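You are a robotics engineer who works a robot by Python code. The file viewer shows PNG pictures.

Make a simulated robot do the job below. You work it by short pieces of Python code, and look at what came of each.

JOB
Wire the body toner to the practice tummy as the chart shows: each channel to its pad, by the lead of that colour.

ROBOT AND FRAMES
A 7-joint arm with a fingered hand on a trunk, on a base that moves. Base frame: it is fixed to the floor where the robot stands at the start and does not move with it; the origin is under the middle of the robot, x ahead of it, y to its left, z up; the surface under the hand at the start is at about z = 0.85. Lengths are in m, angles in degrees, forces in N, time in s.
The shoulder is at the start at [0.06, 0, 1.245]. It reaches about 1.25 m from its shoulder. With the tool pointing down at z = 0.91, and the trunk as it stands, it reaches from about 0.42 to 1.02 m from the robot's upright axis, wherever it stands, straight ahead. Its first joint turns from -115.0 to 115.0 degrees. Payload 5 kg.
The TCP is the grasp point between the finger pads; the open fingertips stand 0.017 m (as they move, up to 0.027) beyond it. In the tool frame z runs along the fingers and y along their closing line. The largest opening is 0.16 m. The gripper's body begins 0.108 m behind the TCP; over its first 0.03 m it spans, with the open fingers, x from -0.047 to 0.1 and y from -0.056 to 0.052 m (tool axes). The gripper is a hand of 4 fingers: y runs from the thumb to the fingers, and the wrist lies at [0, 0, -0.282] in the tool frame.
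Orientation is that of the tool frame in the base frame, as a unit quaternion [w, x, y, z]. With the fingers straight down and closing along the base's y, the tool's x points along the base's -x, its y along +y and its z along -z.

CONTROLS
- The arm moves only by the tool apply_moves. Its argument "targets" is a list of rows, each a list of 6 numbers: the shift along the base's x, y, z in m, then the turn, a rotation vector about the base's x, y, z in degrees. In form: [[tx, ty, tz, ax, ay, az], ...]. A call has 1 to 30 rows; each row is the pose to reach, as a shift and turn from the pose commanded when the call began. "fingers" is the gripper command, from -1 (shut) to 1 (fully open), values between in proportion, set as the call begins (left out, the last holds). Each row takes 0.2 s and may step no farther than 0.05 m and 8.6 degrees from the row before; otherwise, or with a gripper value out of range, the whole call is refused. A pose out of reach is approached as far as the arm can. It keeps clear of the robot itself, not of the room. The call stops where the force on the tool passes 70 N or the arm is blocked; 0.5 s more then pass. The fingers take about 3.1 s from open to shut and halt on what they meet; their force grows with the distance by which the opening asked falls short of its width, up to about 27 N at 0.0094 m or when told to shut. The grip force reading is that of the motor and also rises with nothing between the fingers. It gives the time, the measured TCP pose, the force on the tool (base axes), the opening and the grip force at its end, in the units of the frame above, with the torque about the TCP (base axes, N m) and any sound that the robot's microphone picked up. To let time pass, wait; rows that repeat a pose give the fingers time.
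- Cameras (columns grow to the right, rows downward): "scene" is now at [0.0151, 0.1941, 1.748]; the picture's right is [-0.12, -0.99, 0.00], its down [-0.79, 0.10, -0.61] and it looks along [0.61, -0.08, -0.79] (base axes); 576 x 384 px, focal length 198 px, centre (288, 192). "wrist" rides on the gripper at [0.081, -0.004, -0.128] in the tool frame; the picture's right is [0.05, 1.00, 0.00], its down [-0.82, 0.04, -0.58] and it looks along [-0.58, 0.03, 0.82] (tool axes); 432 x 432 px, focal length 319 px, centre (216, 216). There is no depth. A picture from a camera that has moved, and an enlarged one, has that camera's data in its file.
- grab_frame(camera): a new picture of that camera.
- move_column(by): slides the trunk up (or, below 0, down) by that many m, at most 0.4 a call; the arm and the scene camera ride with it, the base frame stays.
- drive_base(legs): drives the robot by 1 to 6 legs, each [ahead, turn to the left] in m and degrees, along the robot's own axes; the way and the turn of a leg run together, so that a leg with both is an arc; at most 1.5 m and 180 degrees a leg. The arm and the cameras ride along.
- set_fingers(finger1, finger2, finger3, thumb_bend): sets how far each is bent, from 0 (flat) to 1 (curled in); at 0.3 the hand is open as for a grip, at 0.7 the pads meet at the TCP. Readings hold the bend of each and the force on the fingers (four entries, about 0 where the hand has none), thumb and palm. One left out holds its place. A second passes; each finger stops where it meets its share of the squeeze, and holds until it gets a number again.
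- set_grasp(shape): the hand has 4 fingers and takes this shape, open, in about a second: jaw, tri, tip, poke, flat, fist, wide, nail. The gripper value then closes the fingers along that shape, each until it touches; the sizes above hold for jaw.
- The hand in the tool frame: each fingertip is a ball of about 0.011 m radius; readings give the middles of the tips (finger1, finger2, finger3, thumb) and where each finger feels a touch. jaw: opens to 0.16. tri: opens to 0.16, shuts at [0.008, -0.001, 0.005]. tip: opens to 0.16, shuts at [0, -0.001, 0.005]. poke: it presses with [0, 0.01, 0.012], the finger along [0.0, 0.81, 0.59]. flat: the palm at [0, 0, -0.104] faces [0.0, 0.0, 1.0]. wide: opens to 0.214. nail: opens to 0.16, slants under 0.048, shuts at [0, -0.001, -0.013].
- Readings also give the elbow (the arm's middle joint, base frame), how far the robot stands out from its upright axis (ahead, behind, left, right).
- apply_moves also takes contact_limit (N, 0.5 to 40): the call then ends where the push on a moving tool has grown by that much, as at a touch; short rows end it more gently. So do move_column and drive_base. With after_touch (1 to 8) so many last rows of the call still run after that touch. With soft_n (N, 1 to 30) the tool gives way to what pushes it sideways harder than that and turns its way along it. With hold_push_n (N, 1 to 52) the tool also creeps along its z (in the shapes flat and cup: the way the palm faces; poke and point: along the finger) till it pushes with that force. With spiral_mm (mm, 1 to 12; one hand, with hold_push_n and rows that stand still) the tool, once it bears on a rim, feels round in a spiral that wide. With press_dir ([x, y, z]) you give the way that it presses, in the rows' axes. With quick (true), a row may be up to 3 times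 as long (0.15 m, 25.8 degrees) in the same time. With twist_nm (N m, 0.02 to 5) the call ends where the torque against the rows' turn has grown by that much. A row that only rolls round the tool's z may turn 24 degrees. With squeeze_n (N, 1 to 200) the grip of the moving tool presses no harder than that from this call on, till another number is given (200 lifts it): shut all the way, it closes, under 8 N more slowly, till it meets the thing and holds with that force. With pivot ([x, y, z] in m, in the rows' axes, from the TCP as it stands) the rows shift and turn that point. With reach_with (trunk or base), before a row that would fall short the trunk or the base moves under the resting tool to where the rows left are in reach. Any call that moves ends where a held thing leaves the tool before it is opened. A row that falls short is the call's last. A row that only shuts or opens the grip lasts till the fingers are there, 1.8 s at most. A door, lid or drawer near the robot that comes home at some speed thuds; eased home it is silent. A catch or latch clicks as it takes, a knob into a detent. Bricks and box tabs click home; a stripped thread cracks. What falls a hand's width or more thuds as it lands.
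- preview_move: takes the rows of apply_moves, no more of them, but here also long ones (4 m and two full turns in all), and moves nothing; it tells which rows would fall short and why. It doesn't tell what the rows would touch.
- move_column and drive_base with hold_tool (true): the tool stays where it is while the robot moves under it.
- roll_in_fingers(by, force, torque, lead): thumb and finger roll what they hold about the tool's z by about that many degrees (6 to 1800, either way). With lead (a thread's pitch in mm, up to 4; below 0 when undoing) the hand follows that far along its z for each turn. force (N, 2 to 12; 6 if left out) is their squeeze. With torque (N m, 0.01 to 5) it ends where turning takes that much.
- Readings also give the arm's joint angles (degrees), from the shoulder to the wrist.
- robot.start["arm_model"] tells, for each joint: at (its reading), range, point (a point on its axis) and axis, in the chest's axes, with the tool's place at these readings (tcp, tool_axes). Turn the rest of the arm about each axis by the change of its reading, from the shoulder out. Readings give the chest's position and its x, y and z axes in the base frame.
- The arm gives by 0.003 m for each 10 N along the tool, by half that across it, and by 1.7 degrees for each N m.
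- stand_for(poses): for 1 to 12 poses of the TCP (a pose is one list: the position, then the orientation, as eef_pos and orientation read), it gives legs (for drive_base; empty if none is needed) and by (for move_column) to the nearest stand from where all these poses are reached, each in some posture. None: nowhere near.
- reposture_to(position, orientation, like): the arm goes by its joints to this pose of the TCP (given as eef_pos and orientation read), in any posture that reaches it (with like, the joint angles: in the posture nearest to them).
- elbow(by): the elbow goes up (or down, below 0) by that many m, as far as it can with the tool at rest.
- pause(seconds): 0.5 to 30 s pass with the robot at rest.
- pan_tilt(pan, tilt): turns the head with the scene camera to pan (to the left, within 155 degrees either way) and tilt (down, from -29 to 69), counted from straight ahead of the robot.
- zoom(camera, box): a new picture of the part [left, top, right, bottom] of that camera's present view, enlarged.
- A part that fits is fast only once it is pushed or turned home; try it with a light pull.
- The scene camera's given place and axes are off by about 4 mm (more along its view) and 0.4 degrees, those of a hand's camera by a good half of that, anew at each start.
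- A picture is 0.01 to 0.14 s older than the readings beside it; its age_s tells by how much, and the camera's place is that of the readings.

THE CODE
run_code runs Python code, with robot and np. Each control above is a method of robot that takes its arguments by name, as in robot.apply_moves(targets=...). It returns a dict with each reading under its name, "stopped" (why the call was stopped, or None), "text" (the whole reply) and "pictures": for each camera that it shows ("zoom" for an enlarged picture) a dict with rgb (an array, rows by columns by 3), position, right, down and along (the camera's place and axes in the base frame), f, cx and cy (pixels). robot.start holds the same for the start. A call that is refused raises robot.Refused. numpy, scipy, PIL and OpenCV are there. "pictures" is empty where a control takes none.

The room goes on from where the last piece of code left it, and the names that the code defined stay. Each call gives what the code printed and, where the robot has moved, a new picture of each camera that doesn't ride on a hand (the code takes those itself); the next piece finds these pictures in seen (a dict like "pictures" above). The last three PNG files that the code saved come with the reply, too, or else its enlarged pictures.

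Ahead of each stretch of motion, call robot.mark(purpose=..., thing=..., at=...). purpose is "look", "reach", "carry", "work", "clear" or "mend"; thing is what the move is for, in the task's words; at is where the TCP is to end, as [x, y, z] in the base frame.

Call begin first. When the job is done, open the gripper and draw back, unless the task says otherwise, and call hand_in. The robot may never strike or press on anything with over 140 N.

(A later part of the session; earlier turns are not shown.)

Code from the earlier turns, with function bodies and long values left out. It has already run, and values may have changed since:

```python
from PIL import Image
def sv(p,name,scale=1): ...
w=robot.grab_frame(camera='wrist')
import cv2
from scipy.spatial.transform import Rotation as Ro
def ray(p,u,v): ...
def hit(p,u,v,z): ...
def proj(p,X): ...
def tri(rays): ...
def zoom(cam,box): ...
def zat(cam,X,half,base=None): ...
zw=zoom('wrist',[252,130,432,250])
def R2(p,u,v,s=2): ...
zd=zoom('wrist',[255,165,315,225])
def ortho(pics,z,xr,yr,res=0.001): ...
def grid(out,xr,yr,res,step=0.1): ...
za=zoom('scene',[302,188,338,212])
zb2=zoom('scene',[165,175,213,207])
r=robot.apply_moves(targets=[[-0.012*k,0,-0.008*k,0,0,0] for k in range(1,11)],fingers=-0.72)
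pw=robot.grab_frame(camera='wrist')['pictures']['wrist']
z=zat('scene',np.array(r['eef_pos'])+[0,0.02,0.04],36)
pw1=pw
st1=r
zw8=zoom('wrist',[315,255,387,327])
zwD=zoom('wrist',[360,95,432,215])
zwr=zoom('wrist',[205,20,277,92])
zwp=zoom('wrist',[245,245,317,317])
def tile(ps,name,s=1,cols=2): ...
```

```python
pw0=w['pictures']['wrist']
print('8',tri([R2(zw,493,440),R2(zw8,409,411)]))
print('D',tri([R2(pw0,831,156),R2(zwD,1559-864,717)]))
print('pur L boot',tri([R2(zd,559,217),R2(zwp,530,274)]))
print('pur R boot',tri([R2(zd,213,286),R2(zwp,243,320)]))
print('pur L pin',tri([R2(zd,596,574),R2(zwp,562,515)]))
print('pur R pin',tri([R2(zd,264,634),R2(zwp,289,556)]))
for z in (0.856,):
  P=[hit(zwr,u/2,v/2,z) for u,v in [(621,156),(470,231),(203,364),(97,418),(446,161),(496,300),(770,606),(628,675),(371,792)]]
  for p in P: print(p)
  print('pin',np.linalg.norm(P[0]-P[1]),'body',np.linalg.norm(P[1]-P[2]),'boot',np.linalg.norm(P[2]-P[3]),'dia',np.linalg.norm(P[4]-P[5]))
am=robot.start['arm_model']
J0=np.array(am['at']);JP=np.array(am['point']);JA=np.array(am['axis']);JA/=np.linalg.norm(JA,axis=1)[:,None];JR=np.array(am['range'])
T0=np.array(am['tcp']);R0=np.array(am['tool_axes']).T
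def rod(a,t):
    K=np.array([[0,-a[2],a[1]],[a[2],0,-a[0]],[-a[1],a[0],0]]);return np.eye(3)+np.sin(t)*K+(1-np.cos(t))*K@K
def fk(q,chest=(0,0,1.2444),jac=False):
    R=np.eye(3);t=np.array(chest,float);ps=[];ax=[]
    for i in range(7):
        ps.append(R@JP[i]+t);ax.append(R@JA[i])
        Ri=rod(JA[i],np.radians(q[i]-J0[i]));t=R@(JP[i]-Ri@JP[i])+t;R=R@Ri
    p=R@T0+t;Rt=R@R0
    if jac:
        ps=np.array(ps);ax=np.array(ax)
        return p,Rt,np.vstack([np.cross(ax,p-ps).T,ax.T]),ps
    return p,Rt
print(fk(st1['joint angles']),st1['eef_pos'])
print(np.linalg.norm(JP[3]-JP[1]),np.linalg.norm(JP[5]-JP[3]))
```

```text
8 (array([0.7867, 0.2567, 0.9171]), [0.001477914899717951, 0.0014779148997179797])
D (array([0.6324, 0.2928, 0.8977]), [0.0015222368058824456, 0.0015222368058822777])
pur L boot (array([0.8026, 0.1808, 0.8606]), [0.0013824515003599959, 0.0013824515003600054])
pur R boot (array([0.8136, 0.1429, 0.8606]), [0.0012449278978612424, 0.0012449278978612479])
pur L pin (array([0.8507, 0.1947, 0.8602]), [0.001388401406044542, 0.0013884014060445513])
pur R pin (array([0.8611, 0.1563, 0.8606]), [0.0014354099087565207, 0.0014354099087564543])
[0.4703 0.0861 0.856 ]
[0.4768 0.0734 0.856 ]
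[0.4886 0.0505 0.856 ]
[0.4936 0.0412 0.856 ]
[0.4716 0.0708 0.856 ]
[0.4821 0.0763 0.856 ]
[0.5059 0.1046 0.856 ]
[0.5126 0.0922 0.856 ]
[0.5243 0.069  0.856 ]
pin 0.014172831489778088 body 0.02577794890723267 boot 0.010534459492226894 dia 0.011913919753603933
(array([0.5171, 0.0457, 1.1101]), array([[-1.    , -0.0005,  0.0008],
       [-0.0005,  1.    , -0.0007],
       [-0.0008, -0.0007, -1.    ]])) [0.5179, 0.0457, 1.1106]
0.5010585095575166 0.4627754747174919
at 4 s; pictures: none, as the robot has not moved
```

```python
sv(zoom('wrist',[62,85,162,185]),'a.png',2)
def RT(psi,th,rho=0):
    p,t=np.radians([psi,th])
    x=np.array([np.cos(t)*np.cos(p),np.cos(t)*np.sin(p),np.sin(t)]);z=np.array([np.sin(t)*np.cos(p),np.sin(t)*np.sin(p),-np.cos(t)])
    R=np.column_stack([x,np.cross(z,x),z])
    if rho: R=rod(np.array([np.cos(p),np.sin(p),0]),-np.radians(rho))@R   # rho>0 lifts the tool's +y side
    return R
def ik(p,R,q0,chest=(0,0,1.2444),it=60,center=0.0):
    q=np.array(q0,float)
    for k in range(it):
        pc,Rc,J,_=fk(q,chest,True)
        e=np.r_[p-pc,Ro.from_matrix(R@Rc.T).as_rotvec()*0.3];J=J.copy();J[3:]*=0.3
        n=np.linalg.norm(e)
        if n<2e-4 and (center==0 or k>15): break
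        if n>0.1: e*=0.1/n
        free=np.ones(7,bool)
        for _ in range(3):
            Jf=J*free
            Ji=Jf.T@np.linalg.inv(Jf@Jf.T+1e-4*np.eye(6));dq=np.degrees(Ji@e)
            if center and k<=15:
                u=(q-JR.mean(1))/((JR[:,1]-JR[:,0])/2);dq+=(np.eye(7)-Ji@Jf)@(-center*u**3*free)
            bad=((q+dq<JR[:,0])|(q+dq>JR[:,1]))&free
            if not bad.any():break
            free&=~bad
        q=np.clip(q+dq,JR[:,0],JR[:,1])
    return q,n
print(RT(0,30,10)[:,1])
def scan(P,th,chest=(0,0,1.2444)):
    az=np.degrees(np.arctan2(P[1],P[0]-0.06));out=[]
    for psi in range(0,360,30):
        j7=(100+az-psi+180)%360-180
        q,n=ik(np.array(P),RT(psi,th),[-az,30,0,90,0,55,np.clip(j7,-165,165)],chest,center=5)
        out.append('%3d:%s'%(psi,('%4d/%3d/%4d'%(q[4],q[5],q[6])) if n<1e-3 else '     --      '))
    return ' '.join(out)
for nm,P in [('s1',(0.744,0.507,0.93)),('s8',(0.781,0.26,0.93)),('A',(0.585,0.473,0.912)),('F',(0.504,0.394,0.912)),('H',(0.53,0.272,0.912))]:
    for th in (50,-50): print(nm,th,scan(P,th))
PL=dict(red1=(0.518,0.081,119),white1=(0.515,-0.08,200),purple1=(0.83,0.19,16),blue1=(0.84,0.792,35),blue2=(0.867,0.762,38),black1=(0.87,0.72,12),black2=(0.878,0.683,12),orange1=(0.603,0.632,208),green1=(0.913,-0.374,3),yellow1=(0.793,-0.413,0))
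for k,(x,y,ph) in PL.items():
    az=np.degrees(np.arctan2(y,x-0.06));s=''
    for psi,th in ((ph+180,-40),(ph,40)):
        j7=(100+az-psi+180)%360-180
        q,n=ik(np.array([x,y,0.865]),RT(psi,th),[-az,30,0,90,0,55,np.clip(j7,-165,165)],center=5); s+=' | %s %.4f'%(np.round(q),n)
    print(k,s)
```

```text
[ 0.     -0.9848  0.1736]
s1 50   0:  13/  0/ 145  30:   3/-26/ 102  60:  -1/-13/  39  90:  26/ 22/ -13 120:  27/ 60/ -26 150:     --       180:     --       210:     --       240:     --       270:     --       300: -37/ 79/-145 330:  28/ 39/ 162
s1 -50   0:     --        30:     --        60:     --        90:     --       120: -29/ 77/  32 150: -39/ 42/  26 180: -24/  0/   3 210:  -3/-26/ -66 240: -15/-14/-122 270: -24/ 21/-153 300: -43/ 65/-170 330:     --      
s8 50   0:   9/-25/ 125  30:  -5/-33/  70  60:  13/ -2/   0  90:  32/ 37/ -29 120:  25/ 69/ -38 150:  15/ 99/ -50 180:     --       210:     --       240: -20/109/-122 270: -32/ 82/-133 300:  39/ 51/ 165 330:  23/  9/ 151
s8 -50   0:     --        30:     --        60: -16/109/  56  90: -26/ 80/  43 120: -37/ 50/  36 150: -38/ 10/  27 180:  -2/-25/ -36 210: -10/-33/-100 240: -15/ -2/-148 270: -35/ 37/-160 300:  35/ 73/ 136 330:  21/ 99/ 127
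A 50   0:  24/ -6/ 143  30:   8/-39/ 110  60:  -8/-34/  53  90:  20/  1/ -14 120:  32/ 40/ -37 150:  23/ 70/ -45 180:  12/ 94/ -58 210:   1/109/ -78 240: -11/107/-102 270: -24/ 91/-119 300: -38/ 69/-128 330:  36/ 34/ 161
A -50   0:  17/ 94/ 118  30:   4/109/  99  60:  -7/107/  76  90: -19/ 90/  58 120: -32/ 67/  48 150: -45/ 38/  44 180: -24/ -6/  16 210:   3/-38/ -58 240: -14/-35/-114 270: -30/  1/-144 300: -42/ 44/-161 330:  31/ 73/ 129
F 50   0:  29/-16/ 141  30:   9/-52/ 111  60: -10/-44/  50  90:  19/ -5/ -20 120:  36/ 34/ -47 150:  24/ 61/ -53 180:  12/ 79/ -64 210:   1/ 90/ -80 240: -11/ 89/ -97 270: -25/ 78/-111 300: -41/ 61/-118 330:  36/ 25/ 161
F -50   0:  17/ 80/ 111  30:   4/ 90/  96  60:  -7/ 89/  79  90: -20/ 77/  65 120: -35/ 58/  57 150: -52/ 31/  57 180:  28/-16/ -37 210:   6/-51/ -59 240: -16/-46/-118 270: -33/ -6/-144 300: -44/ 37/-159 330:  32/ 63/ 120
H 50   0:  20/-35/ 139  30:   0/-63/  92  60:  -8/-33/  22  90:  36/  6/ -44 120:  33/ 42/ -54 150:  20/ 64/ -60 180:   8/ 79/ -71 210:  -3/ 85/ -87 240: -16/ 80/-101 270: -30/ 68/-111 300: -48/ 50/-114 330:  39/  7/ 152
H -50   0:  13/ 80/ 104  30:   0/ 85/  89  60: -12/ 80/  74  90: -25/ 66/  64 120: -41/ 46/  60 150: -52/  8/  60 180:   3/-32/ -15 210:  -1/-64/ -82 240: -22/-36/-137 270: -38/  6/-152 300: -49/ 50/-163 330:  26/ 66/ 115
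red1  | [ 18.  52.  11. 117.  33.  43. 112.] 0.0000 | [ 25.  53.  19. 117.  24.  40. -60.] 0.0000
white1  | [ -3.  55.  -6. 106. -11.  58.  77.] 0.0000 | [  1.  54.  -1. 106. -16.  58. -99.] 0.0000
purple1  | [-15.  54.  -2. 108.  -7. -22. -84.] 0.0000 | [-10.  54.   3. 108.  -0. -22.  86.] 0.0000
blue1  | [-49.  85.  -5.  31. -11.  25. -67.] 0.0000 | [-50.  85. -10.  31.  -3.  25. 110.] 0.0000
blue2  | [-45.  84.  -1.  34.  -9.  23. -76.] 0.0000 | [-46.  84.  -5.  34.  -2.  23. 101.] 0.0000
black1  | [-52.  85. -17.  33. -17.  33. -35.] 0.0000 | [-54.  86. -24.  33.  -6.  32. 141.] 0.0000
black2  | [-52.  80. -18.  43. -17.  26. -35.] 0.0000 | [-54.  81. -26.  43.  -4.  26. 138.] 0.0000
orange1  | [-51.  93. -42.  17.  52. 109. 102.] 0.0423 | [-51.  93. -41.  17.  52. 109. -78.] 0.0423
green1  | [  49.   69.   31.   80.  -11.    5. -127.] 0.0000 | [48. 68. 30. 80.  6.  5. 38.] 0.0000
yellow1  | [  61.   64.   33.   96.  -13.   -3. -129.] 0.0000 | [61. 65. 35. 96.  5. -3. 32.] 0.0000
at 4 s; pictures: a.png
```

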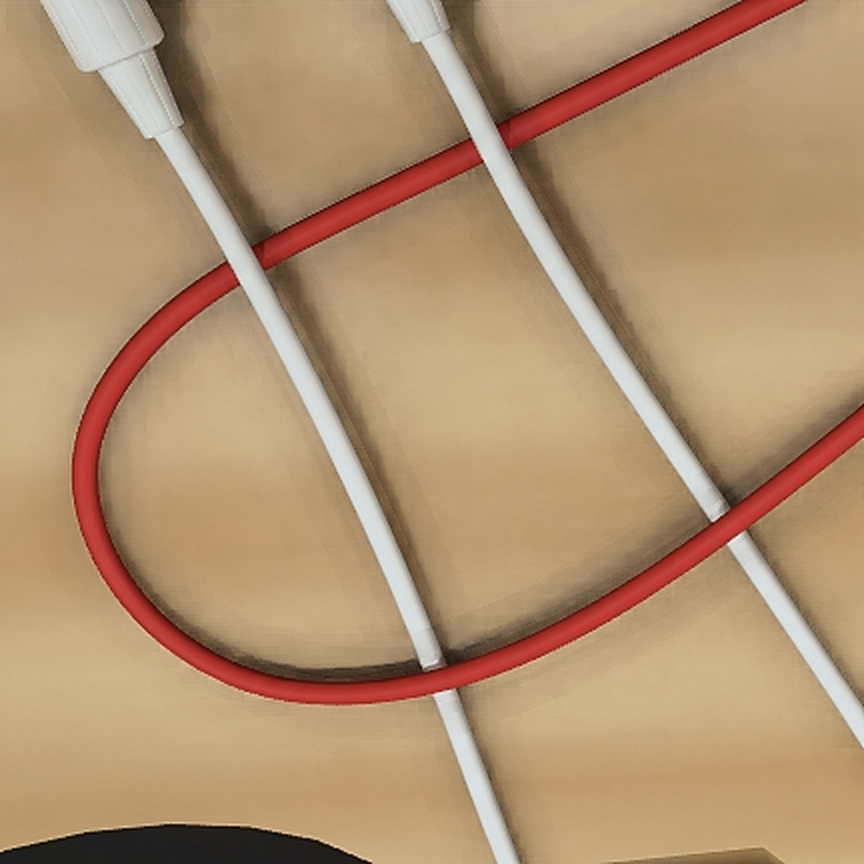

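```python
zww=zoom('wrist',[45,33,125,113]); sv(zww,'a.png',2)
S=st1
def Rof(s):
    q=s['orientation']; return Ro.from_quat([q[1],q[2],q[3],q[0]]).as_matrix()
def ang(R,near=None):
    # psi, theta, rho of RT
    y=R[:,1]; best=None
    from scipy.optimize import least_squares
    p0=np.degrees(np.arctan2(y[0],-y[1])); t0=np.degrees(np.arctan2(R[2,0],-R[2,2]))
    s=least_squares(lambda a:Ro.from_matrix(RT(*a)@R.T).as_rotvec(),[p0,t0,0.01]).x
    if near is not None: s[0]=near+(s[0]-near+180)%360-180
    return s
PIN=np.array([0,-0.001,0.005])   # pinch point in the tool frame
PSI=180.
def here(s=None):
    s=s or S; R=Rof(s); return np.r_[np.array(s['eef_pos'])+R@PIN,ang(R,PSI)]
from scipy.interpolate import PchipInterpolator
def plan(wps,start=None,dp=0.04,da=7.5,ease=True):
    W=np.array([here() if start is None else start]+[np.array(w,float) for w in wps])
    def cost(a,b):
        Ra,Rb=RT(*a[3:]),RT(*b[3:])
        return max(np.linalg.norm(b[:3]-a[:3])/dp,np.degrees(Ro.from_matrix(Rb@Ra.T).magnitude())/da,abs(b[3]-a[3])/da*0.7,1e-3)
    t=np.r_[0,np.cumsum([cost(W[i],W[i+1]) for i in range(len(W)-1)])]
    f=PchipInterpolator(t,W); tt=np.linspace(0,t[-1],400); D=f(tt)
    s=np.r_[0,np.cumsum([cost(D[i],D[i+1]) if True else 0 for i in range(len(D)-1)])] 
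    L=t[-1] if t[-1]<0.5 else s[-1]
    n=max(1,int(np.ceil(L)))
    if ease and n>=3:
        wts=np.r_[0.5,np.ones(n-1),0.6,0.25]
    else: wts=np.ones(n)
    u=np.cumsum(wts)/wts.sum()
    return f(np.interp(u*s[-1],s,tt)),W[0]
def rows_of(P,P0):
    R0_=RT(*P0[3:]);t0=P0[:3]-R0_@PIN;rows=[]
    for p in P:
        R=RT(*p[3:]);rows.append([float(v) for v in np.r_[p[:3]-R@PIN-t0,np.degrees(Ro.from_matrix(R@R0_.T).as_rotvec())]])
    return rows
def brief(r):
    h=here(r)
    print('t=%.1f pinch'%r['clock'],h[:3],'ang',np.round(h[3:],1),'F',r['wrist_force'],'open',r['opening'],'grip',r['finger_force'],'q',np.round(r['joint angles']).astype(int),'stopped:',r['stopped'])
    for l in r['text'].split('\n'):
        if not any(l.startswith(k) for k in ('clock','eef_pos','orientation','wrist_force','torque','opening','finger_force','shape','bend','finger forces','fingertips','joint angles','elbow','trunk travel','robot x','stands out','chest','head pan','joints allow')): print('   >',l)
def go(wps,fingers=None,dp=0.04,da=7.5,ease=True,quiet=False,**kw):
    global S,PSI
    P,P0=plan(wps,None,dp,da,ease); i=0
    while i<len(P):
        j=i
        while j<len(P) and j-i<30 and np.degrees(Ro.from_matrix(RT(*P[j][3:])@RT(*P0[3:]).T).magnitude())<175: j+=1
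        k=dict(kw)
        if fingers is not None and i==0: k['fingers']=float(fingers)
        S=robot.apply_moves(targets=rows_of(P[i:j],P0),**k); PSI=P[j-1][3]; P0=P[j-1]; i=j
        if S['stopped']: break
    if not quiet or S['stopped']: brief(S)
    return S
def prev(wps,start=None):
    P,P0=plan(wps,start,ease=False)
    if start is not None: P=np.vstack([P0,P]); P0=here()
    st=int(np.ceil(len(P)/28)); P=P[::-1][::st][::-1]
    rows=np.array(rows_of(P,P0))
    for i in range(1,len(rows)):   # keep rotation vectors continuous
        v=rows[i,3:];n=np.linalg.norm(v)
        if n>1e-6:
            alt=v*(n-360)/n
            if np.linalg.norm(alt-rows[i-1,3:])<np.linalg.norm(v-rows[i-1,3:]): rows[i,3:]=alt
    r=robot.preview_move(targets=rows.tolist()); print(len(rows),'rows:',r['text'][:700]); return r
print(here())
r=prev([[0.515,-0.08,0.93,20,-40,2.5],[0.515,-0.08,0.865,20,-40,2.5]]); print(r.keys())
```

```text
[  0.5179   0.0447   1.1056 180.1146   0.0001  -0.1146]
25 rows: every row is in reach
fingertips at the last pose, as now bent (base frame): [[0.591, -0.187, 0.867], [0.532, -0.098, 0.88], [0.547, -0.201, 0.906], [0.516, -0.047, 0.88]]
dict_keys(['stopped', 'text', 'every row is in reach', 'fingertips at the last pose, as now bent (base frame)', 'pictures'])
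at 4 s; pictures: scene, a.png
```

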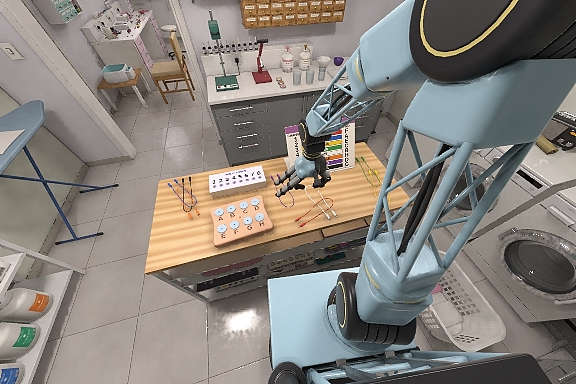

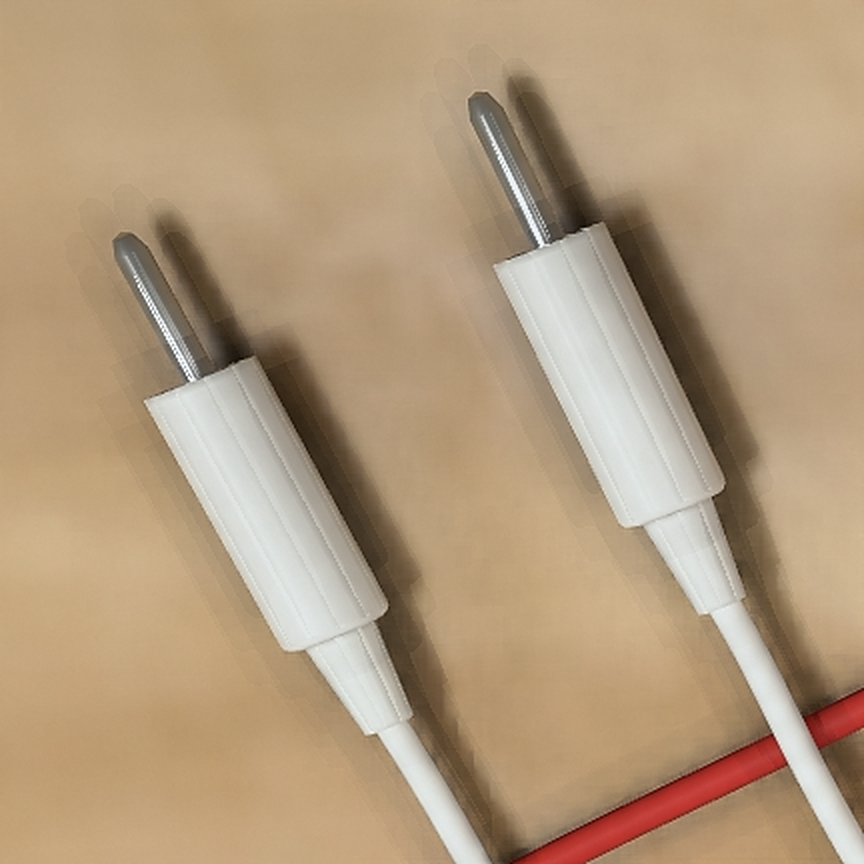

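```python
ZT=0.852
LP,LB,LBOOT,RB=0.014,0.026,0.0105,0.006
def plug_from(p,tip,boot,s=2,z=None):
    z=(ZT+RB) if z is None else z
    a=hit(p,tip[0]/s,tip[1]/s,z);b=hit(p,boot[0]/s,boot[1]/s,z)
    d=(a-b);L=np.linalg.norm(d);d/=L
    face=(a+b)/2+d*((LP+LB+LBOOT)/2-LP)
    return face,np.degrees(np.arctan2(d[1],d[0]))%360,L
f1,ph1,L=plug_from(zww,(480,93),(726,607));print(f1,ph1,L)
print(plug_from(zww,(122,233),(389,727)))
GB=0.016  # pinch this far behind the plug's face
def dirv(ph): return np.array([np.cos(np.radians(ph)),np.sin(np.radians(ph)),0])
g=f1-dirv(ph1)*GB
robot.mark(purpose='reach',thing='white lead, first plug',at=[float(g[0]),float(g[1]),0.865])
S=robot.set_grasp(shape='tip')
go([[g[0],g[1],0.905,ph1-180,-40,2.5]],fingers=-0.72)
print(S['fingertips'],S['bend'])
def cam(c): return robot.grab_frame(camera=c)['pictures'][c]
pw=cam('wrist'); sv(pw,'a.png',2); sv(zat('scene',here()[:3]+[0.04,0,0.02],30),'b.png',2)
```

```text
[ 0.501  -0.0855  0.858 ] 200.51523121927355 0.050570734473812606
(array([ 0.5155, -0.1236,  0.858 ]), np.float64(200.37935865420712), np.float64(0.050571237650199725))
t=10.0 pinch [ 0.5146 -0.0804  0.9058] ang [ 20.5 -40.3   2.6] F [-0.6, -0.1, 0.7] open 0.0213 grip 0.1 q [-19  53 -25 108   3  59  65] stopped: None
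[[0.0303, 0.1253, -0.0147], [0.0003, 0.0209, 0.0071], [-0.0306, 0.1253, -0.0157], [0.0001, -0.0243, 0.0042]] [0.01, 0.64, 0.01, 0.64]
at 10 s; pictures: scene, a.png, b.png
```

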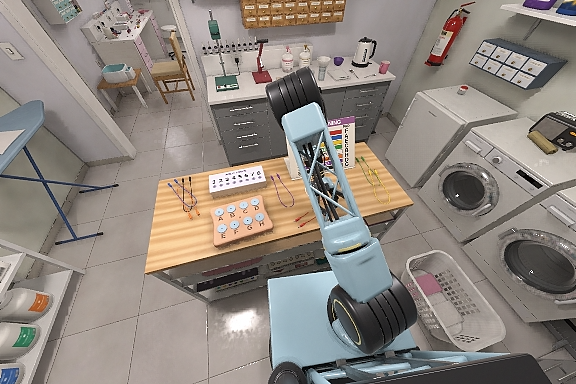

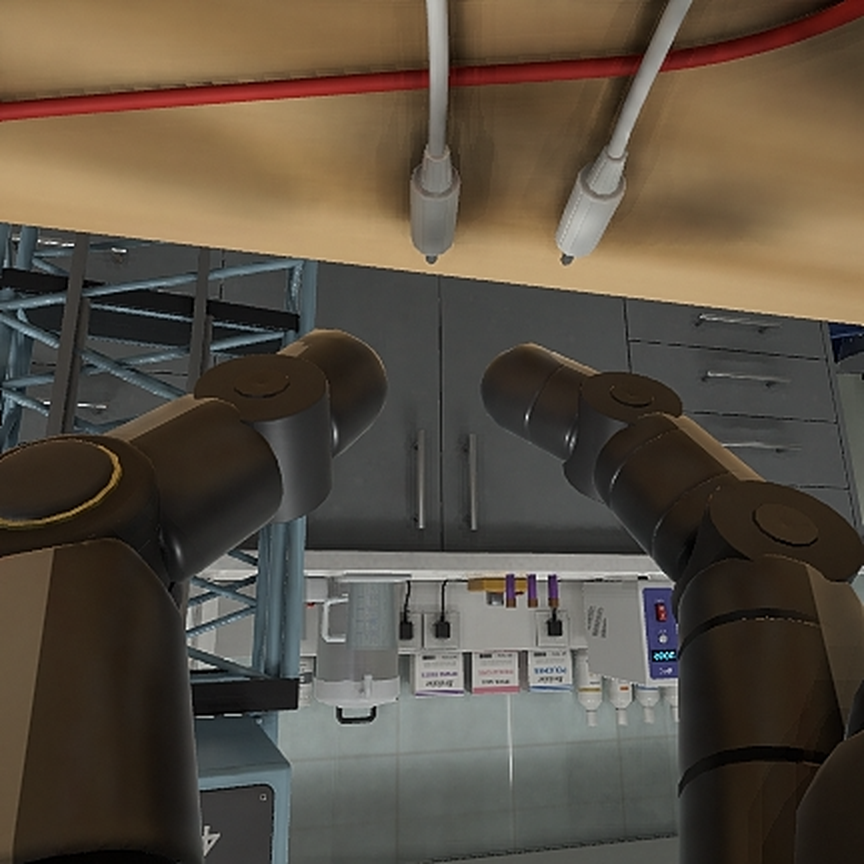

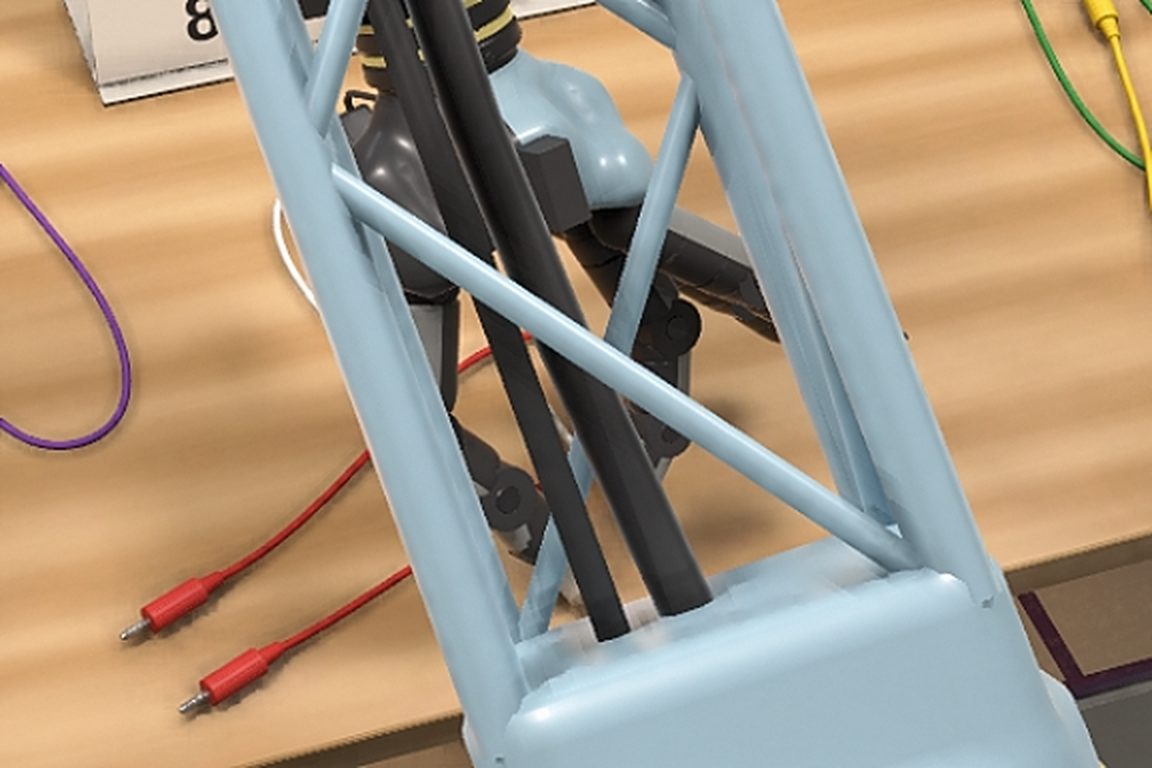

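```python
from scipy.optimize import least_squares
from scipy.ndimage import map_coordinates, gaussian_filter
def basis(d):
    a=np.cross(d,[0.31,0.57,0.76]);a/=np.linalg.norm(a);return a,np.cross(d,a)
def circ(C,d,r,n=48):
    a,b=basis(d);t=np.linspace(0,2*np.pi,n,endpoint=False);return C+r*(np.outer(np.cos(t),a)+np.outer(np.sin(t),b))
RBv=0.00592
def plug_rings(F,d):
    return [(0,RBv),(-LB+0.0008,RBv),(-LB,0.0038),(-LB-LBOOT,0.0026),(LP-0.002,0.00175),(LP,0.0008)]
def draw_plug(im,p,F,d,s,col=(0,255,0)):
    for t,r in plug_rings(F,d):
        uv=proj(p,circ(F+d*t,d,r,36))*s
        for q in uv: cv2.circle(im,(int(q[0]*16-8),int(q[1]*16-8)),14,col,-1,cv2.LINE_AA,4)
def big(p,s=2): return cv2.resize(np.asarray(p['rgb']).astype(np.uint8),None,fx=s,fy=s,interpolation=cv2.INTER_CUBIC)
zh=zoom('wrist',[180,60,300,180])
im=big(zh); draw_plug(im,zh,f1,dirv(ph1),2); Image.fromarray(im).save('a.png')
zf=zoom('wrist',[130,130,310,310]); im=big(zf)
R=Rof(S)
for t,rr in ((S['fingertips'][1],0.011),(S['fingertips'][3],0.013)):
    X=np.array(S['eef_pos'])+R@np.array(t); dd=X-zf['position'];dd/=np.linalg.norm(dd)
    for q in proj(zf,circ(X,dd,rr))*2: cv2.circle(im,(int(q[0]),int(q[1])),1,(0,255,0),-1)
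Image.fromarray(im).save('b.png')
print('cam in tool',R.T@(zf['position']-np.array(S['eef_pos'])),R.T@zf['along'],R.T@zf['right'])
for s_,p_ in((robot.start,pw0),(st1,pw1)):
    R=Rof(s_);print('cam in tool',R.T@(p_['position']-np.array(s_['eef_pos'])),R.T@p_['along'],R.T@p_['right'])
print(fk(S['joint angles'],S['chest position'])[0],S['eef_pos'],ang(fk(S['joint angles'])[1],20))
print(type(S['orientation']),S['orientation'])
```

```text
cam in tool [ 0.0802 -0.0026 -0.1297] [-0.5744  0.0272  0.8181] [0.0504 0.9988 0.0021]
cam in tool [ 0.0799 -0.0025 -0.127 ] [-0.5792  0.0248  0.8147] [0.0484 0.9989 0.0039]
cam in tool [ 0.0814 -0.0042 -0.1302] [-0.5764  0.0314  0.8166] [ 0.0527  0.9986 -0.0012]
[ 0.5189 -0.0798  0.9089] [0.5179, -0.08, 0.9097] [ 20.3873 -40.0781   2.4894]
<class 'list'> [0.082, 0.925, 0.159, -0.335]
at 10 s; pictures: a.png, b.png
```

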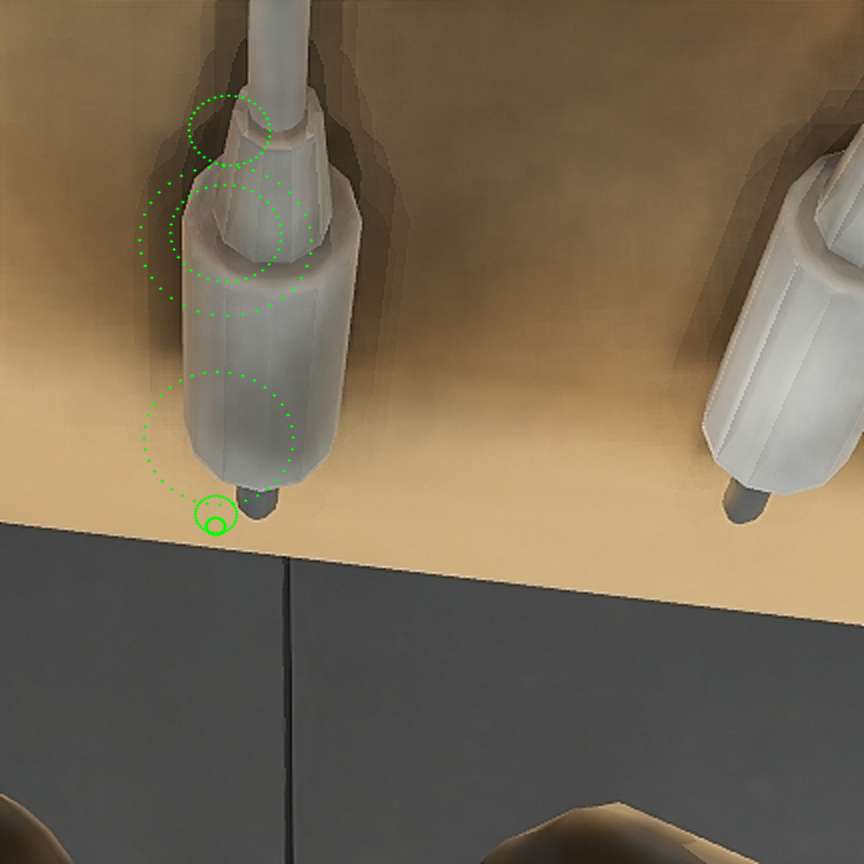

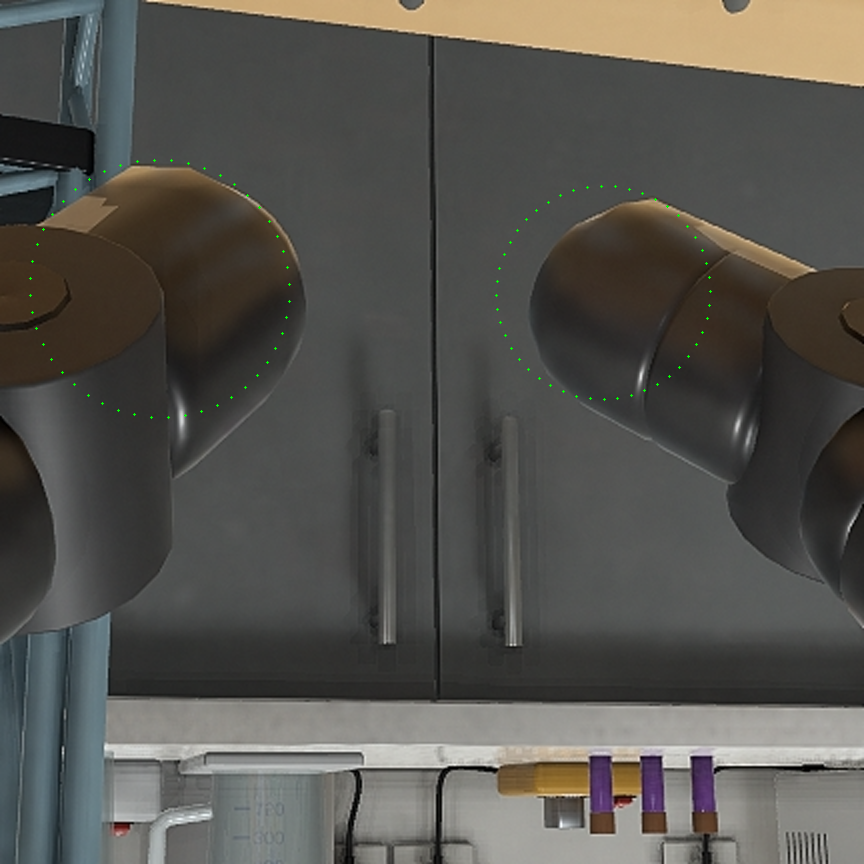

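```python
MP=np.array([0.0807,-0.0036,-0.1285]); ma=np.array([-0.5767,0.0278,0.8165]);ma/=np.linalg.norm(ma)
mr=np.array([0.0505,0.9988,0.0016]);mr-=ma*(mr@ma);mr/=np.linalg.norm(mr);MR=np.column_stack([mr,np.cross(ma,mr),ma])
def mycam(p,s=None):
    s=s or S;R=Rof(s);q=dict(p);q['position']=np.array(s['eef_pos'])+R@MP;M=R@MR
    q['right'],q['down'],q['along']=M[:,0],M[:,1],M[:,2];return q
def toolcam(p):
    q=dict(p);q['position']=MP.copy();q['right'],q['down'],q['along']=MR[:,0],MR[:,1],MR[:,2];return q
o,d=ray(toolcam(zf),418/2,306/2);X=np.array([0,-0.0007,0.0056]);off=(X-o)-d*((X-o)@d);print(off)
MP=MP+off;print(MP)
S_h1=S
for nm,a,b in (('tip',(480,93),(257,507)),('boot',(726,607),(280,113))):
    print(nm,tri([R2(mycam(zww,st1),*a),R2(mycam(zh),*b)]))
def edgefit(views,F,d,ground=None,iters=(8,5,3,2,2),fixdir=False,show=None):
    """fit the plug's outline to colour edges; views: list of pictures"""
    F=np.array(F,float);d=np.array(d,float)
    ims=[gaussian_filter(cv2.cvtColor(np.asarray(p['rgb']).astype(np.uint8),cv2.COLOR_RGB2LAB).astype(float)*[0.6,1.5,1.5],(0.8,0.8,0)) for p in views]
    for rng in iters:
        obs=[]
        for p,im in zip(views,ims):
            a,b=basis(d);parts=[]
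            for (t0,r0),(t1,r1) in (((0,RBv),(-LB+0.0008,RBv)),((-LB,0.0039),(-LB-LBOOT+0.0005,0.0027)),((0,0.00175),(LP-0.0018,0.00175))):
                P3=np.vstack([circ(F+d*t0,d,r0,72),circ(F+d*t1,d,r1,72)]);uv=proj(p,P3).astype(np.float32)
                h=cv2.convexHull(uv,returnPoints=False)[:,0];parts.append((P3[h],uv[h]))
            for k,(P3,uv) in enumerate(parts):
                c=uv.mean(0)
                for i in range(len(uv)):
                    j=(i+1)%len(uv);L=np.linalg.norm(uv[j]-uv[i])
                    if L<1e-3: continue
                    n=np.array([uv[j,1]-uv[i,1],uv[i,0]-uv[j,0]])/L;n*=np.sign(n@(uv[i]-c));m=max(1,int(L/3))
                    for f in (np.arange(m)+.5)/m:
                        q=uv[i]*(1-f)+uv[j]*f
                        if any(cv2.pointPolygonTest(parts[kk][1],(float(q[0]),float(q[1])),True)>-1.5 for kk in range(3) if kk!=k): continue
                        ss=np.arange(-rng-1,rng+1.01,0.25);Q=q+np.outer(ss,n)
                        if Q.min()<1 or Q[:,0].max()>im.shape[1]-1 or Q[:,1].max()>im.shape[0]-1: continue
                        v=np.stack([map_coordinates(im[...,ch],[Q[:,1]-.5,Q[:,0]-.5],order=1) for ch in range(3)],1)
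                        gr=np.linalg.norm(v[8:]-v[:-8],axis=1);kbest=gr.argmax()
                        if gr[kbest]<5: continue
                        obs.append((p,P3[i]*(1-f)+P3[j]*f-F,n,q+n*ss[4+kbest],min(1,L/m/3)**.5*min(1,gr[kbest]/20)**.5))
        a,b=basis(d)
        def upd(x):
            Rr=Ro.from_rotvec(a*x[3]+b*x[4]).as_matrix();return F+x[:3],Rr
        G=[[o for o in obs if o[0] is p] for p in views]
        G=[(p,np.array([o[1] for o in g]),np.array([o[2] for o in g]),np.array([o[3] for o in g]),np.array([o[4] for o in g])) for p,g in zip(views,G) if g]
        def res(x):
            F2,Rr=upd(x);r=[w_*((proj(p,F2+X@Rr.T)-q)*n).sum(1) for p,X,n,q,w_ in G]
            if ground is not None: r.append([(F2[2]-ground)*3000,(Rr@d)[2]*200])
            r.append(x*[50,50,50,2,2]);return np.concatenate(r)
        s=least_squares(res,np.zeros(5),loss='cauchy',f_scale=max(0.7,rng/4),x_scale=[1e-3]*3+[1e-2]*2);F,Rr=upd(s.x);d=Rr@d
    if show:
        out=[]
        for p in views:
            im=big(p);draw_plug(im,p,F,d,2)
            for o in obs:
                if o[0] is p: cv2.circle(im,(int(o[3][0]*2),int(o[3][1]*2)),1,(255,0,255),-1)
            out.append(im)
        tile(out,show)
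    return F,d,float(np.median(np.abs(s.fun))),len(obs)
zh_=mycam(zh); zww_=mycam(zww,st1)
a=hit(zh_,257/2,507/2,0.858);b=hit(zh_,280/2,113/2,0.858);d=(a-b)/np.linalg.norm(a-b);print(np.linalg.norm(a-b))
print(edgefit([zh_],b+d*(LB+LBOOT),d,show='a.png'))
f1,ph1,L=plug_from(zww_,(480,93),(726,607))
print(edgefit([zww_],f1,dirv(ph1),ground=0.858,show='b.png'))
```

```text
[ 0.0004 -0.0015  0.0003]
[ 0.0811 -0.0051 -0.1282]
tip (array([ 0.4879, -0.0923,  0.8551]), [0.0006628147379252357, 0.0006628147379252569])
boot (array([ 0.5353, -0.0743,  0.8557]), [0.0007726201203352035, 0.0007726201203351685])
0.04839951331488226
(array([ 0.5064, -0.0843,  0.8587]), array([-0.9331, -0.3589, -0.0224]), 0.2529179647918876, 186)
(array([ 0.5009, -0.0873,  0.858 ]), array([-0.9372, -0.3487,  0.0008]), 0.24275547123595922, 281)
at 10 s; pictures: a.png, b.png
```

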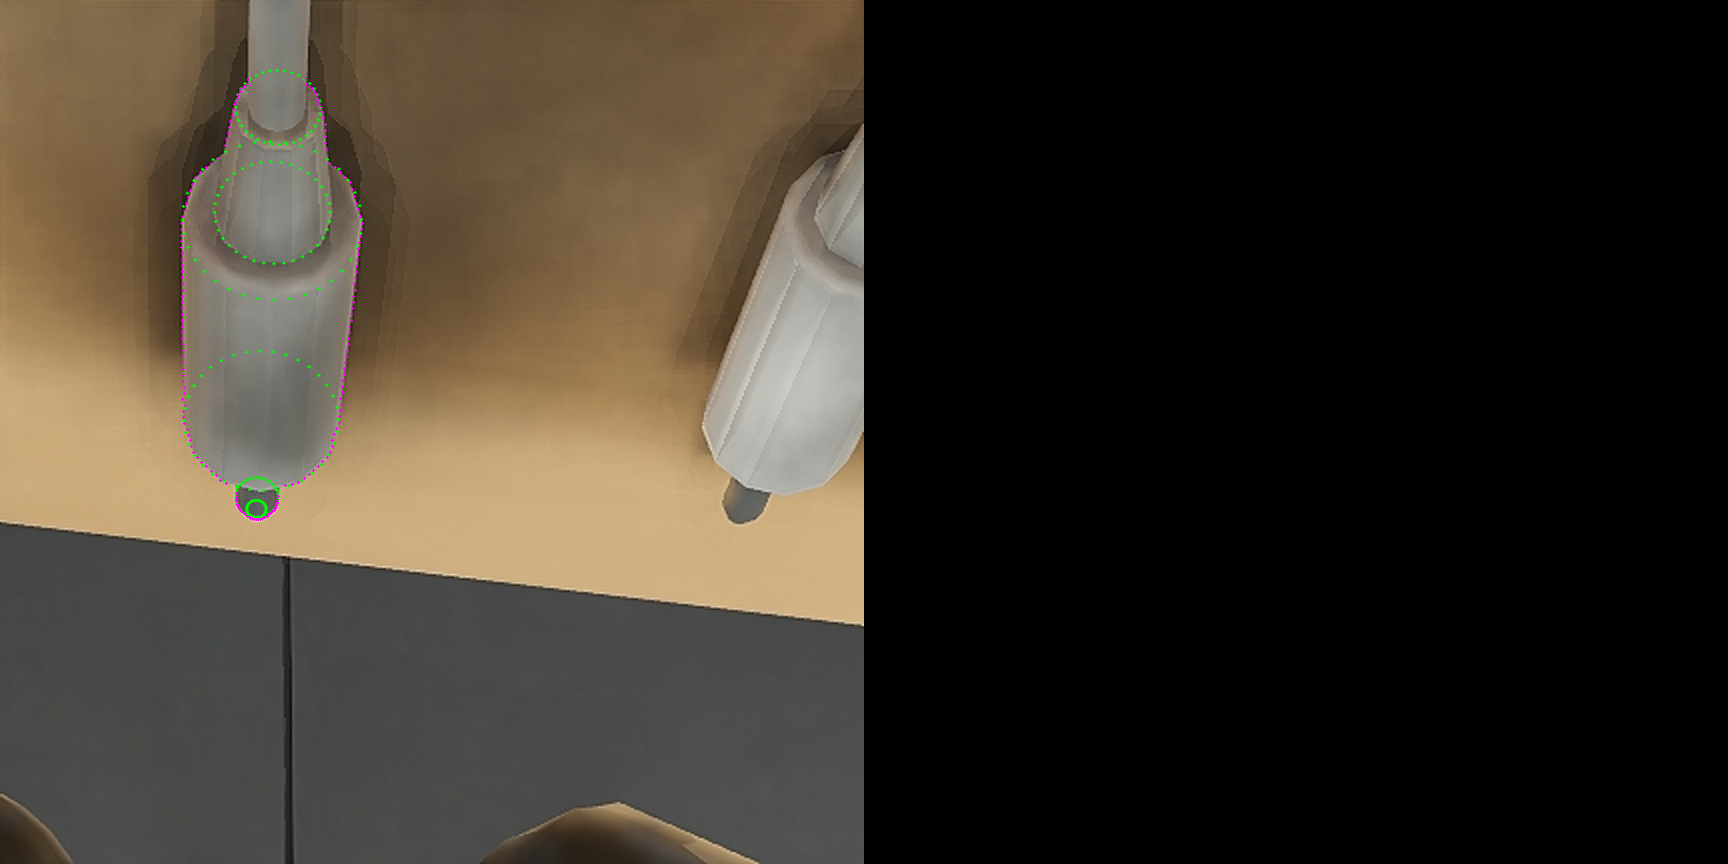

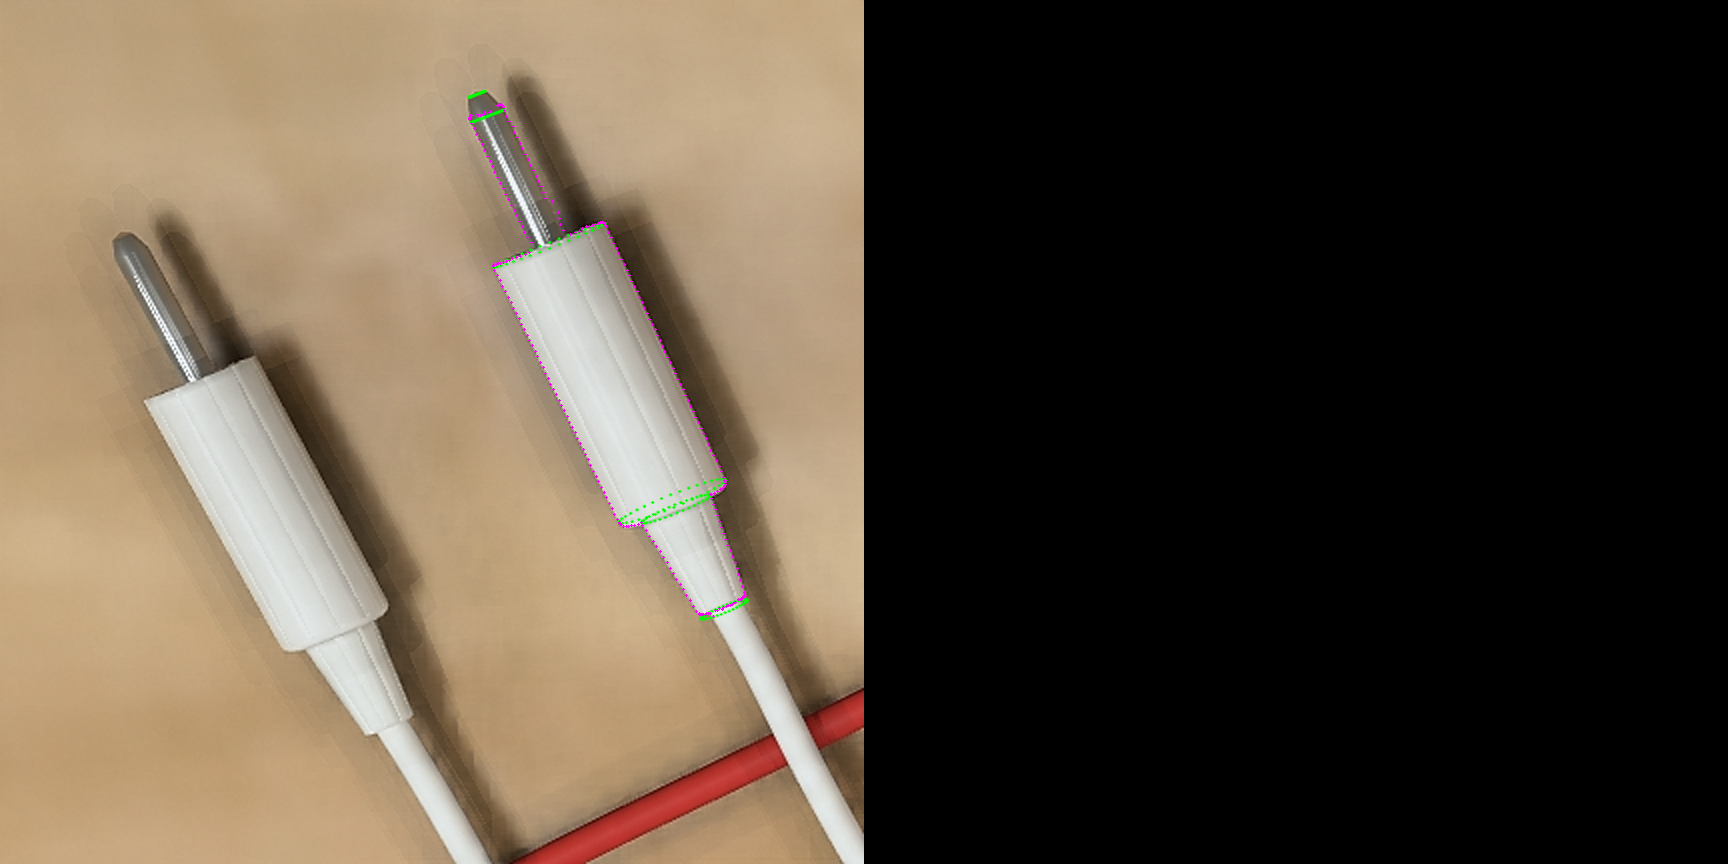

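```python
ZT=0.85
robot.mark(purpose='reach',thing='white lead, first plug',at=[0.518,-0.08,0.866])
go([[0.5155,-0.0808,0.870,20.7,-40,2.5]],dp=0.02)
go([[0.5155,-0.0808,0.857,20.7,-40,2.5]],dp=0.002,ease=False,contact_limit=2.5)
print(S['text'])
R=Rof(S);print([np.array(S['eef_pos'])+R@np.array(t) for t in S['fingertips']])
zf=zoom('wrist',[150,120,290,260]); sv(zf,'a.png',2)
```

```text
t=10.9 pinch [ 0.5162 -0.0812  0.8691] ang [ 20.8 -39.8   2.7] F [-0.8, -0.1, -0.3] open 0.0213 grip 0.0 q [-18  57 -24 106   4  57  65] stopped: None
t=12.1 pinch [ 0.516  -0.0808  0.8665] ang [ 20.9 -40.1   2.6] F [-0.5, -0.4, 1.4] open 0.0214 grip 0.1 q [-18  57 -24 106   4  56  65] stopped: stopped in row 3: the force on the tool changed by as much as was asked; the commanded pose now lies on the row's line, as far along as the tool got
   > touch: [-, -, -, [0.0083, -0.0276, 0.0187]]
   > stopped in row 3: the force on the tool changed by as much as was asked; the commanded pose now lies on the row's line, as far along as the tool got
clock: 12.1
eef_pos: [0.5193, -0.0804, 0.8704]
orientation: [0.083, 0.925, 0.163, -0.333]
wrist_force: [-0.5, -0.4, 1.4]
torque: [0.05, 0.03, 0.03]
opening: 0.0214
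finger_force: 0.1
shape: tip
bend: [0.01, 0.64, 0.01, 0.64]
finger forces: [0.0, 0.0, 0.0, 0.0, 1.0, 0.1]
fingertips: [[0.0303, 0.1253, -0.0147], [0.0003, 0.0209, 0.0071], [-0.0306, 0.1253, -0.0157], [0.0001, -0.0243, 0.0042]]
touch: [-, -, -, [0.0083, -0.0276, 0.0187]]
joint angles: [-18.1, 57.0, -23.7, 106.5, 4.0, 56.4, 64.7]
elbow: [0.4839, 0.1207, 1.4847]
joints allow a turn about the tool's z of: [150.0, -300.0]
trunk travel left (down, up): [-0.6, 0.39]
robot x, y, heading: [-0.0003, 0.0023, 0.2]
stands out: [0.74, 0.31, 0.35, 0.35]
chest position: [-0.0, 0.0, 1.2444]
chest axes: [[1.0, 0.0, -0.0001], [0.0, 1.0, -0.0001], [0.0001, 0.0001, 1.0]]
head pan, tilt: [-7.1, 52.3]
stopped in row 3: the force on the tool changed by as much as was asked; the commanded pose now lies on the row's line, as far along as the tool got
[array([ 0.5946, -0.186 ,  0.8678]), array([ 0.5228, -0.1017,  0.8657]), array([ 0.5511, -0.2007,  0.9077]), array([ 0.5082, -0.0588,  0.866 ])]
at 12 s; pictures: scene, a.png
```

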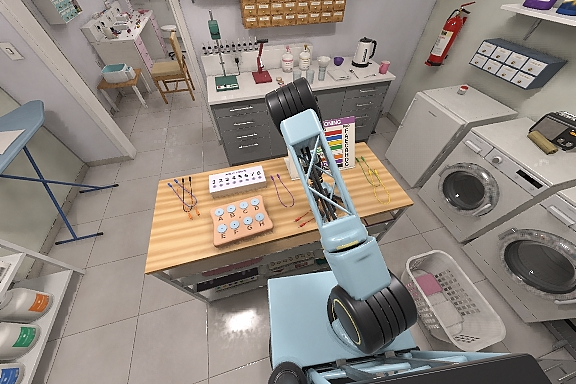

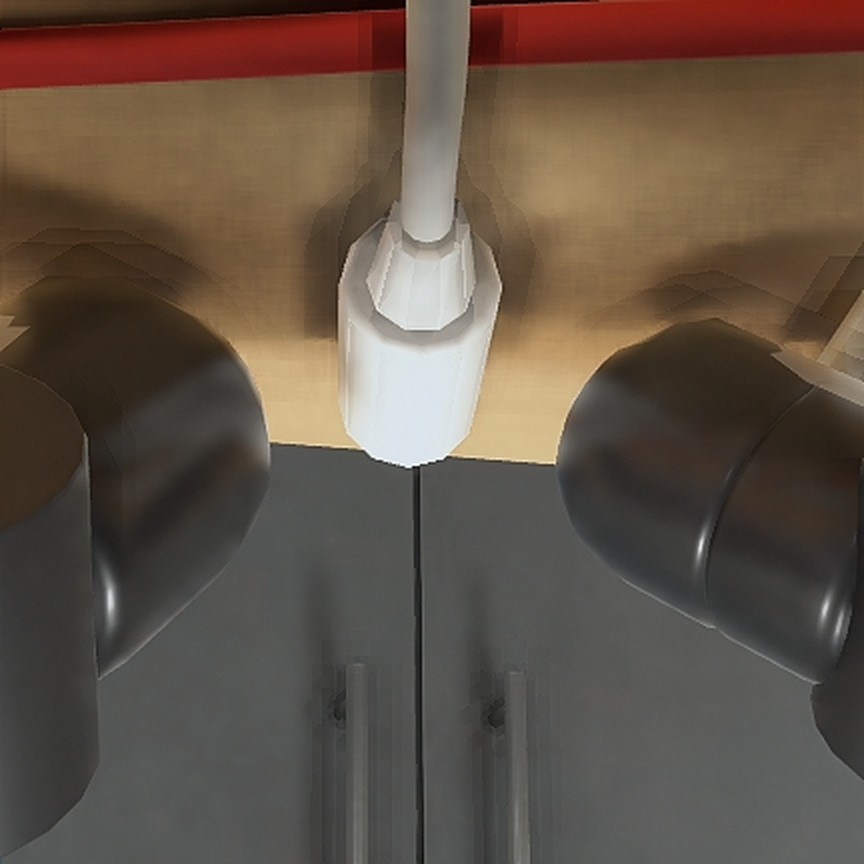

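```python
robot.mark(purpose='reach',thing='white lead, first plug',at=[0.519,-0.08,0.87])
S=robot.apply_moves(targets=[[0,0,0,0,0,0]]*2,fingers=-1,squeeze_n=8)
brief(S);print(S['fingertips'],S['finger forces'],S['bend'])
BOX=[150,120,290,260]
z1=zoom('wrist',BOX); sv(z1,'a.png',2)
```

```text
t=13.6 pinch [ 0.5163 -0.0816  0.8673] ang [ 20.8 -39.8   2.7] F [0.3, 0.2, 1.2] open 0.0001 grip 5.3 q [-18  57 -24 106   4  56  65] stopped: None
   > mean force: [0.04, -0.03, 0.91]
   > touch: [-, [0.0038, 0.0009, 0.0097], -, [0.0035, -0.0065, 0.0079]]
[[0.0298, 0.1163, -0.008], [-0.0003, 0.0064, 0.0052], [-0.0298, 0.1154, -0.0072], [-0.0009, -0.0129, 0.003]] [0.0, 2.8, 0.0, 0.1, 2.3, 0.1] [0.09, 0.72, 0.09, 0.69]
at 14 s; pictures: scene, a.png
```

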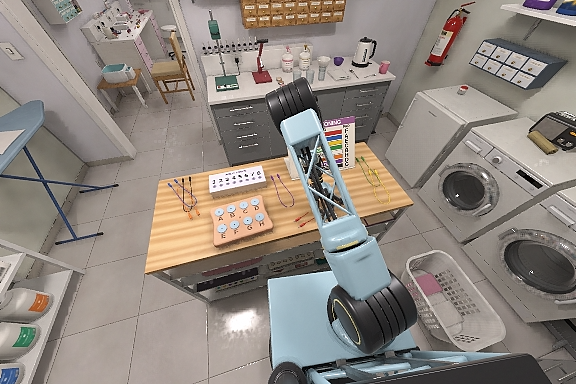

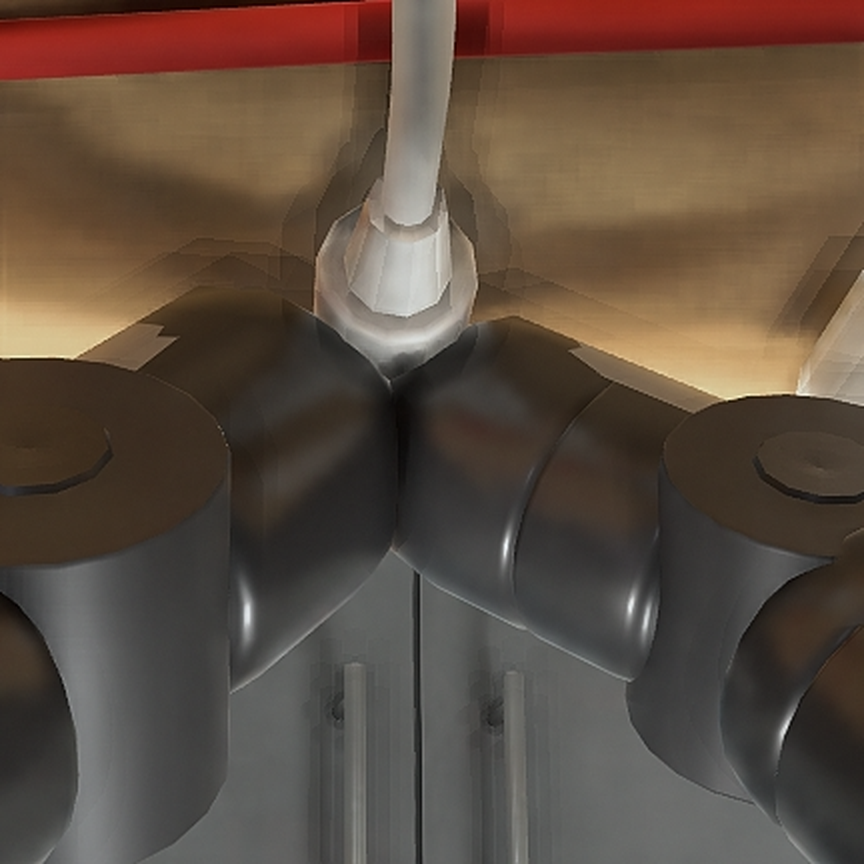

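```python
robot.mark(purpose='carry',thing='white lead, first plug',at=[0.519,-0.08,0.878])
S=robot.apply_moves(targets=[[0,0,0.003,0,0,0],[0,0,0.007,0,0,0]])
brief(S);print(S['fingertips'],S['finger forces'],S['bend'])
z1=zoom('wrist',BOX); sv(z1,'a.png',2)
```

```text
t=14.6 pinch [ 0.5161 -0.0814  0.8744] ang [ 20.8 -39.7   2.7] F [-0.6, -0.3, 0.4] open 0.0003 grip 7.7 q [-18  56 -24 107   4  57  65] stopped: None
[[0.0304, 0.106, -0.002], [0.0005, 0.0035, 0.0045], [-0.0298, 0.1134, -0.0049], [0.0003, -0.0106, 0.0028]] [0.0, 0.0, 0.0, 0.1, 0.0, 0.0] [0.17, 0.72, 0.12, 0.7]
at 15 s; pictures: scene, a.png
```

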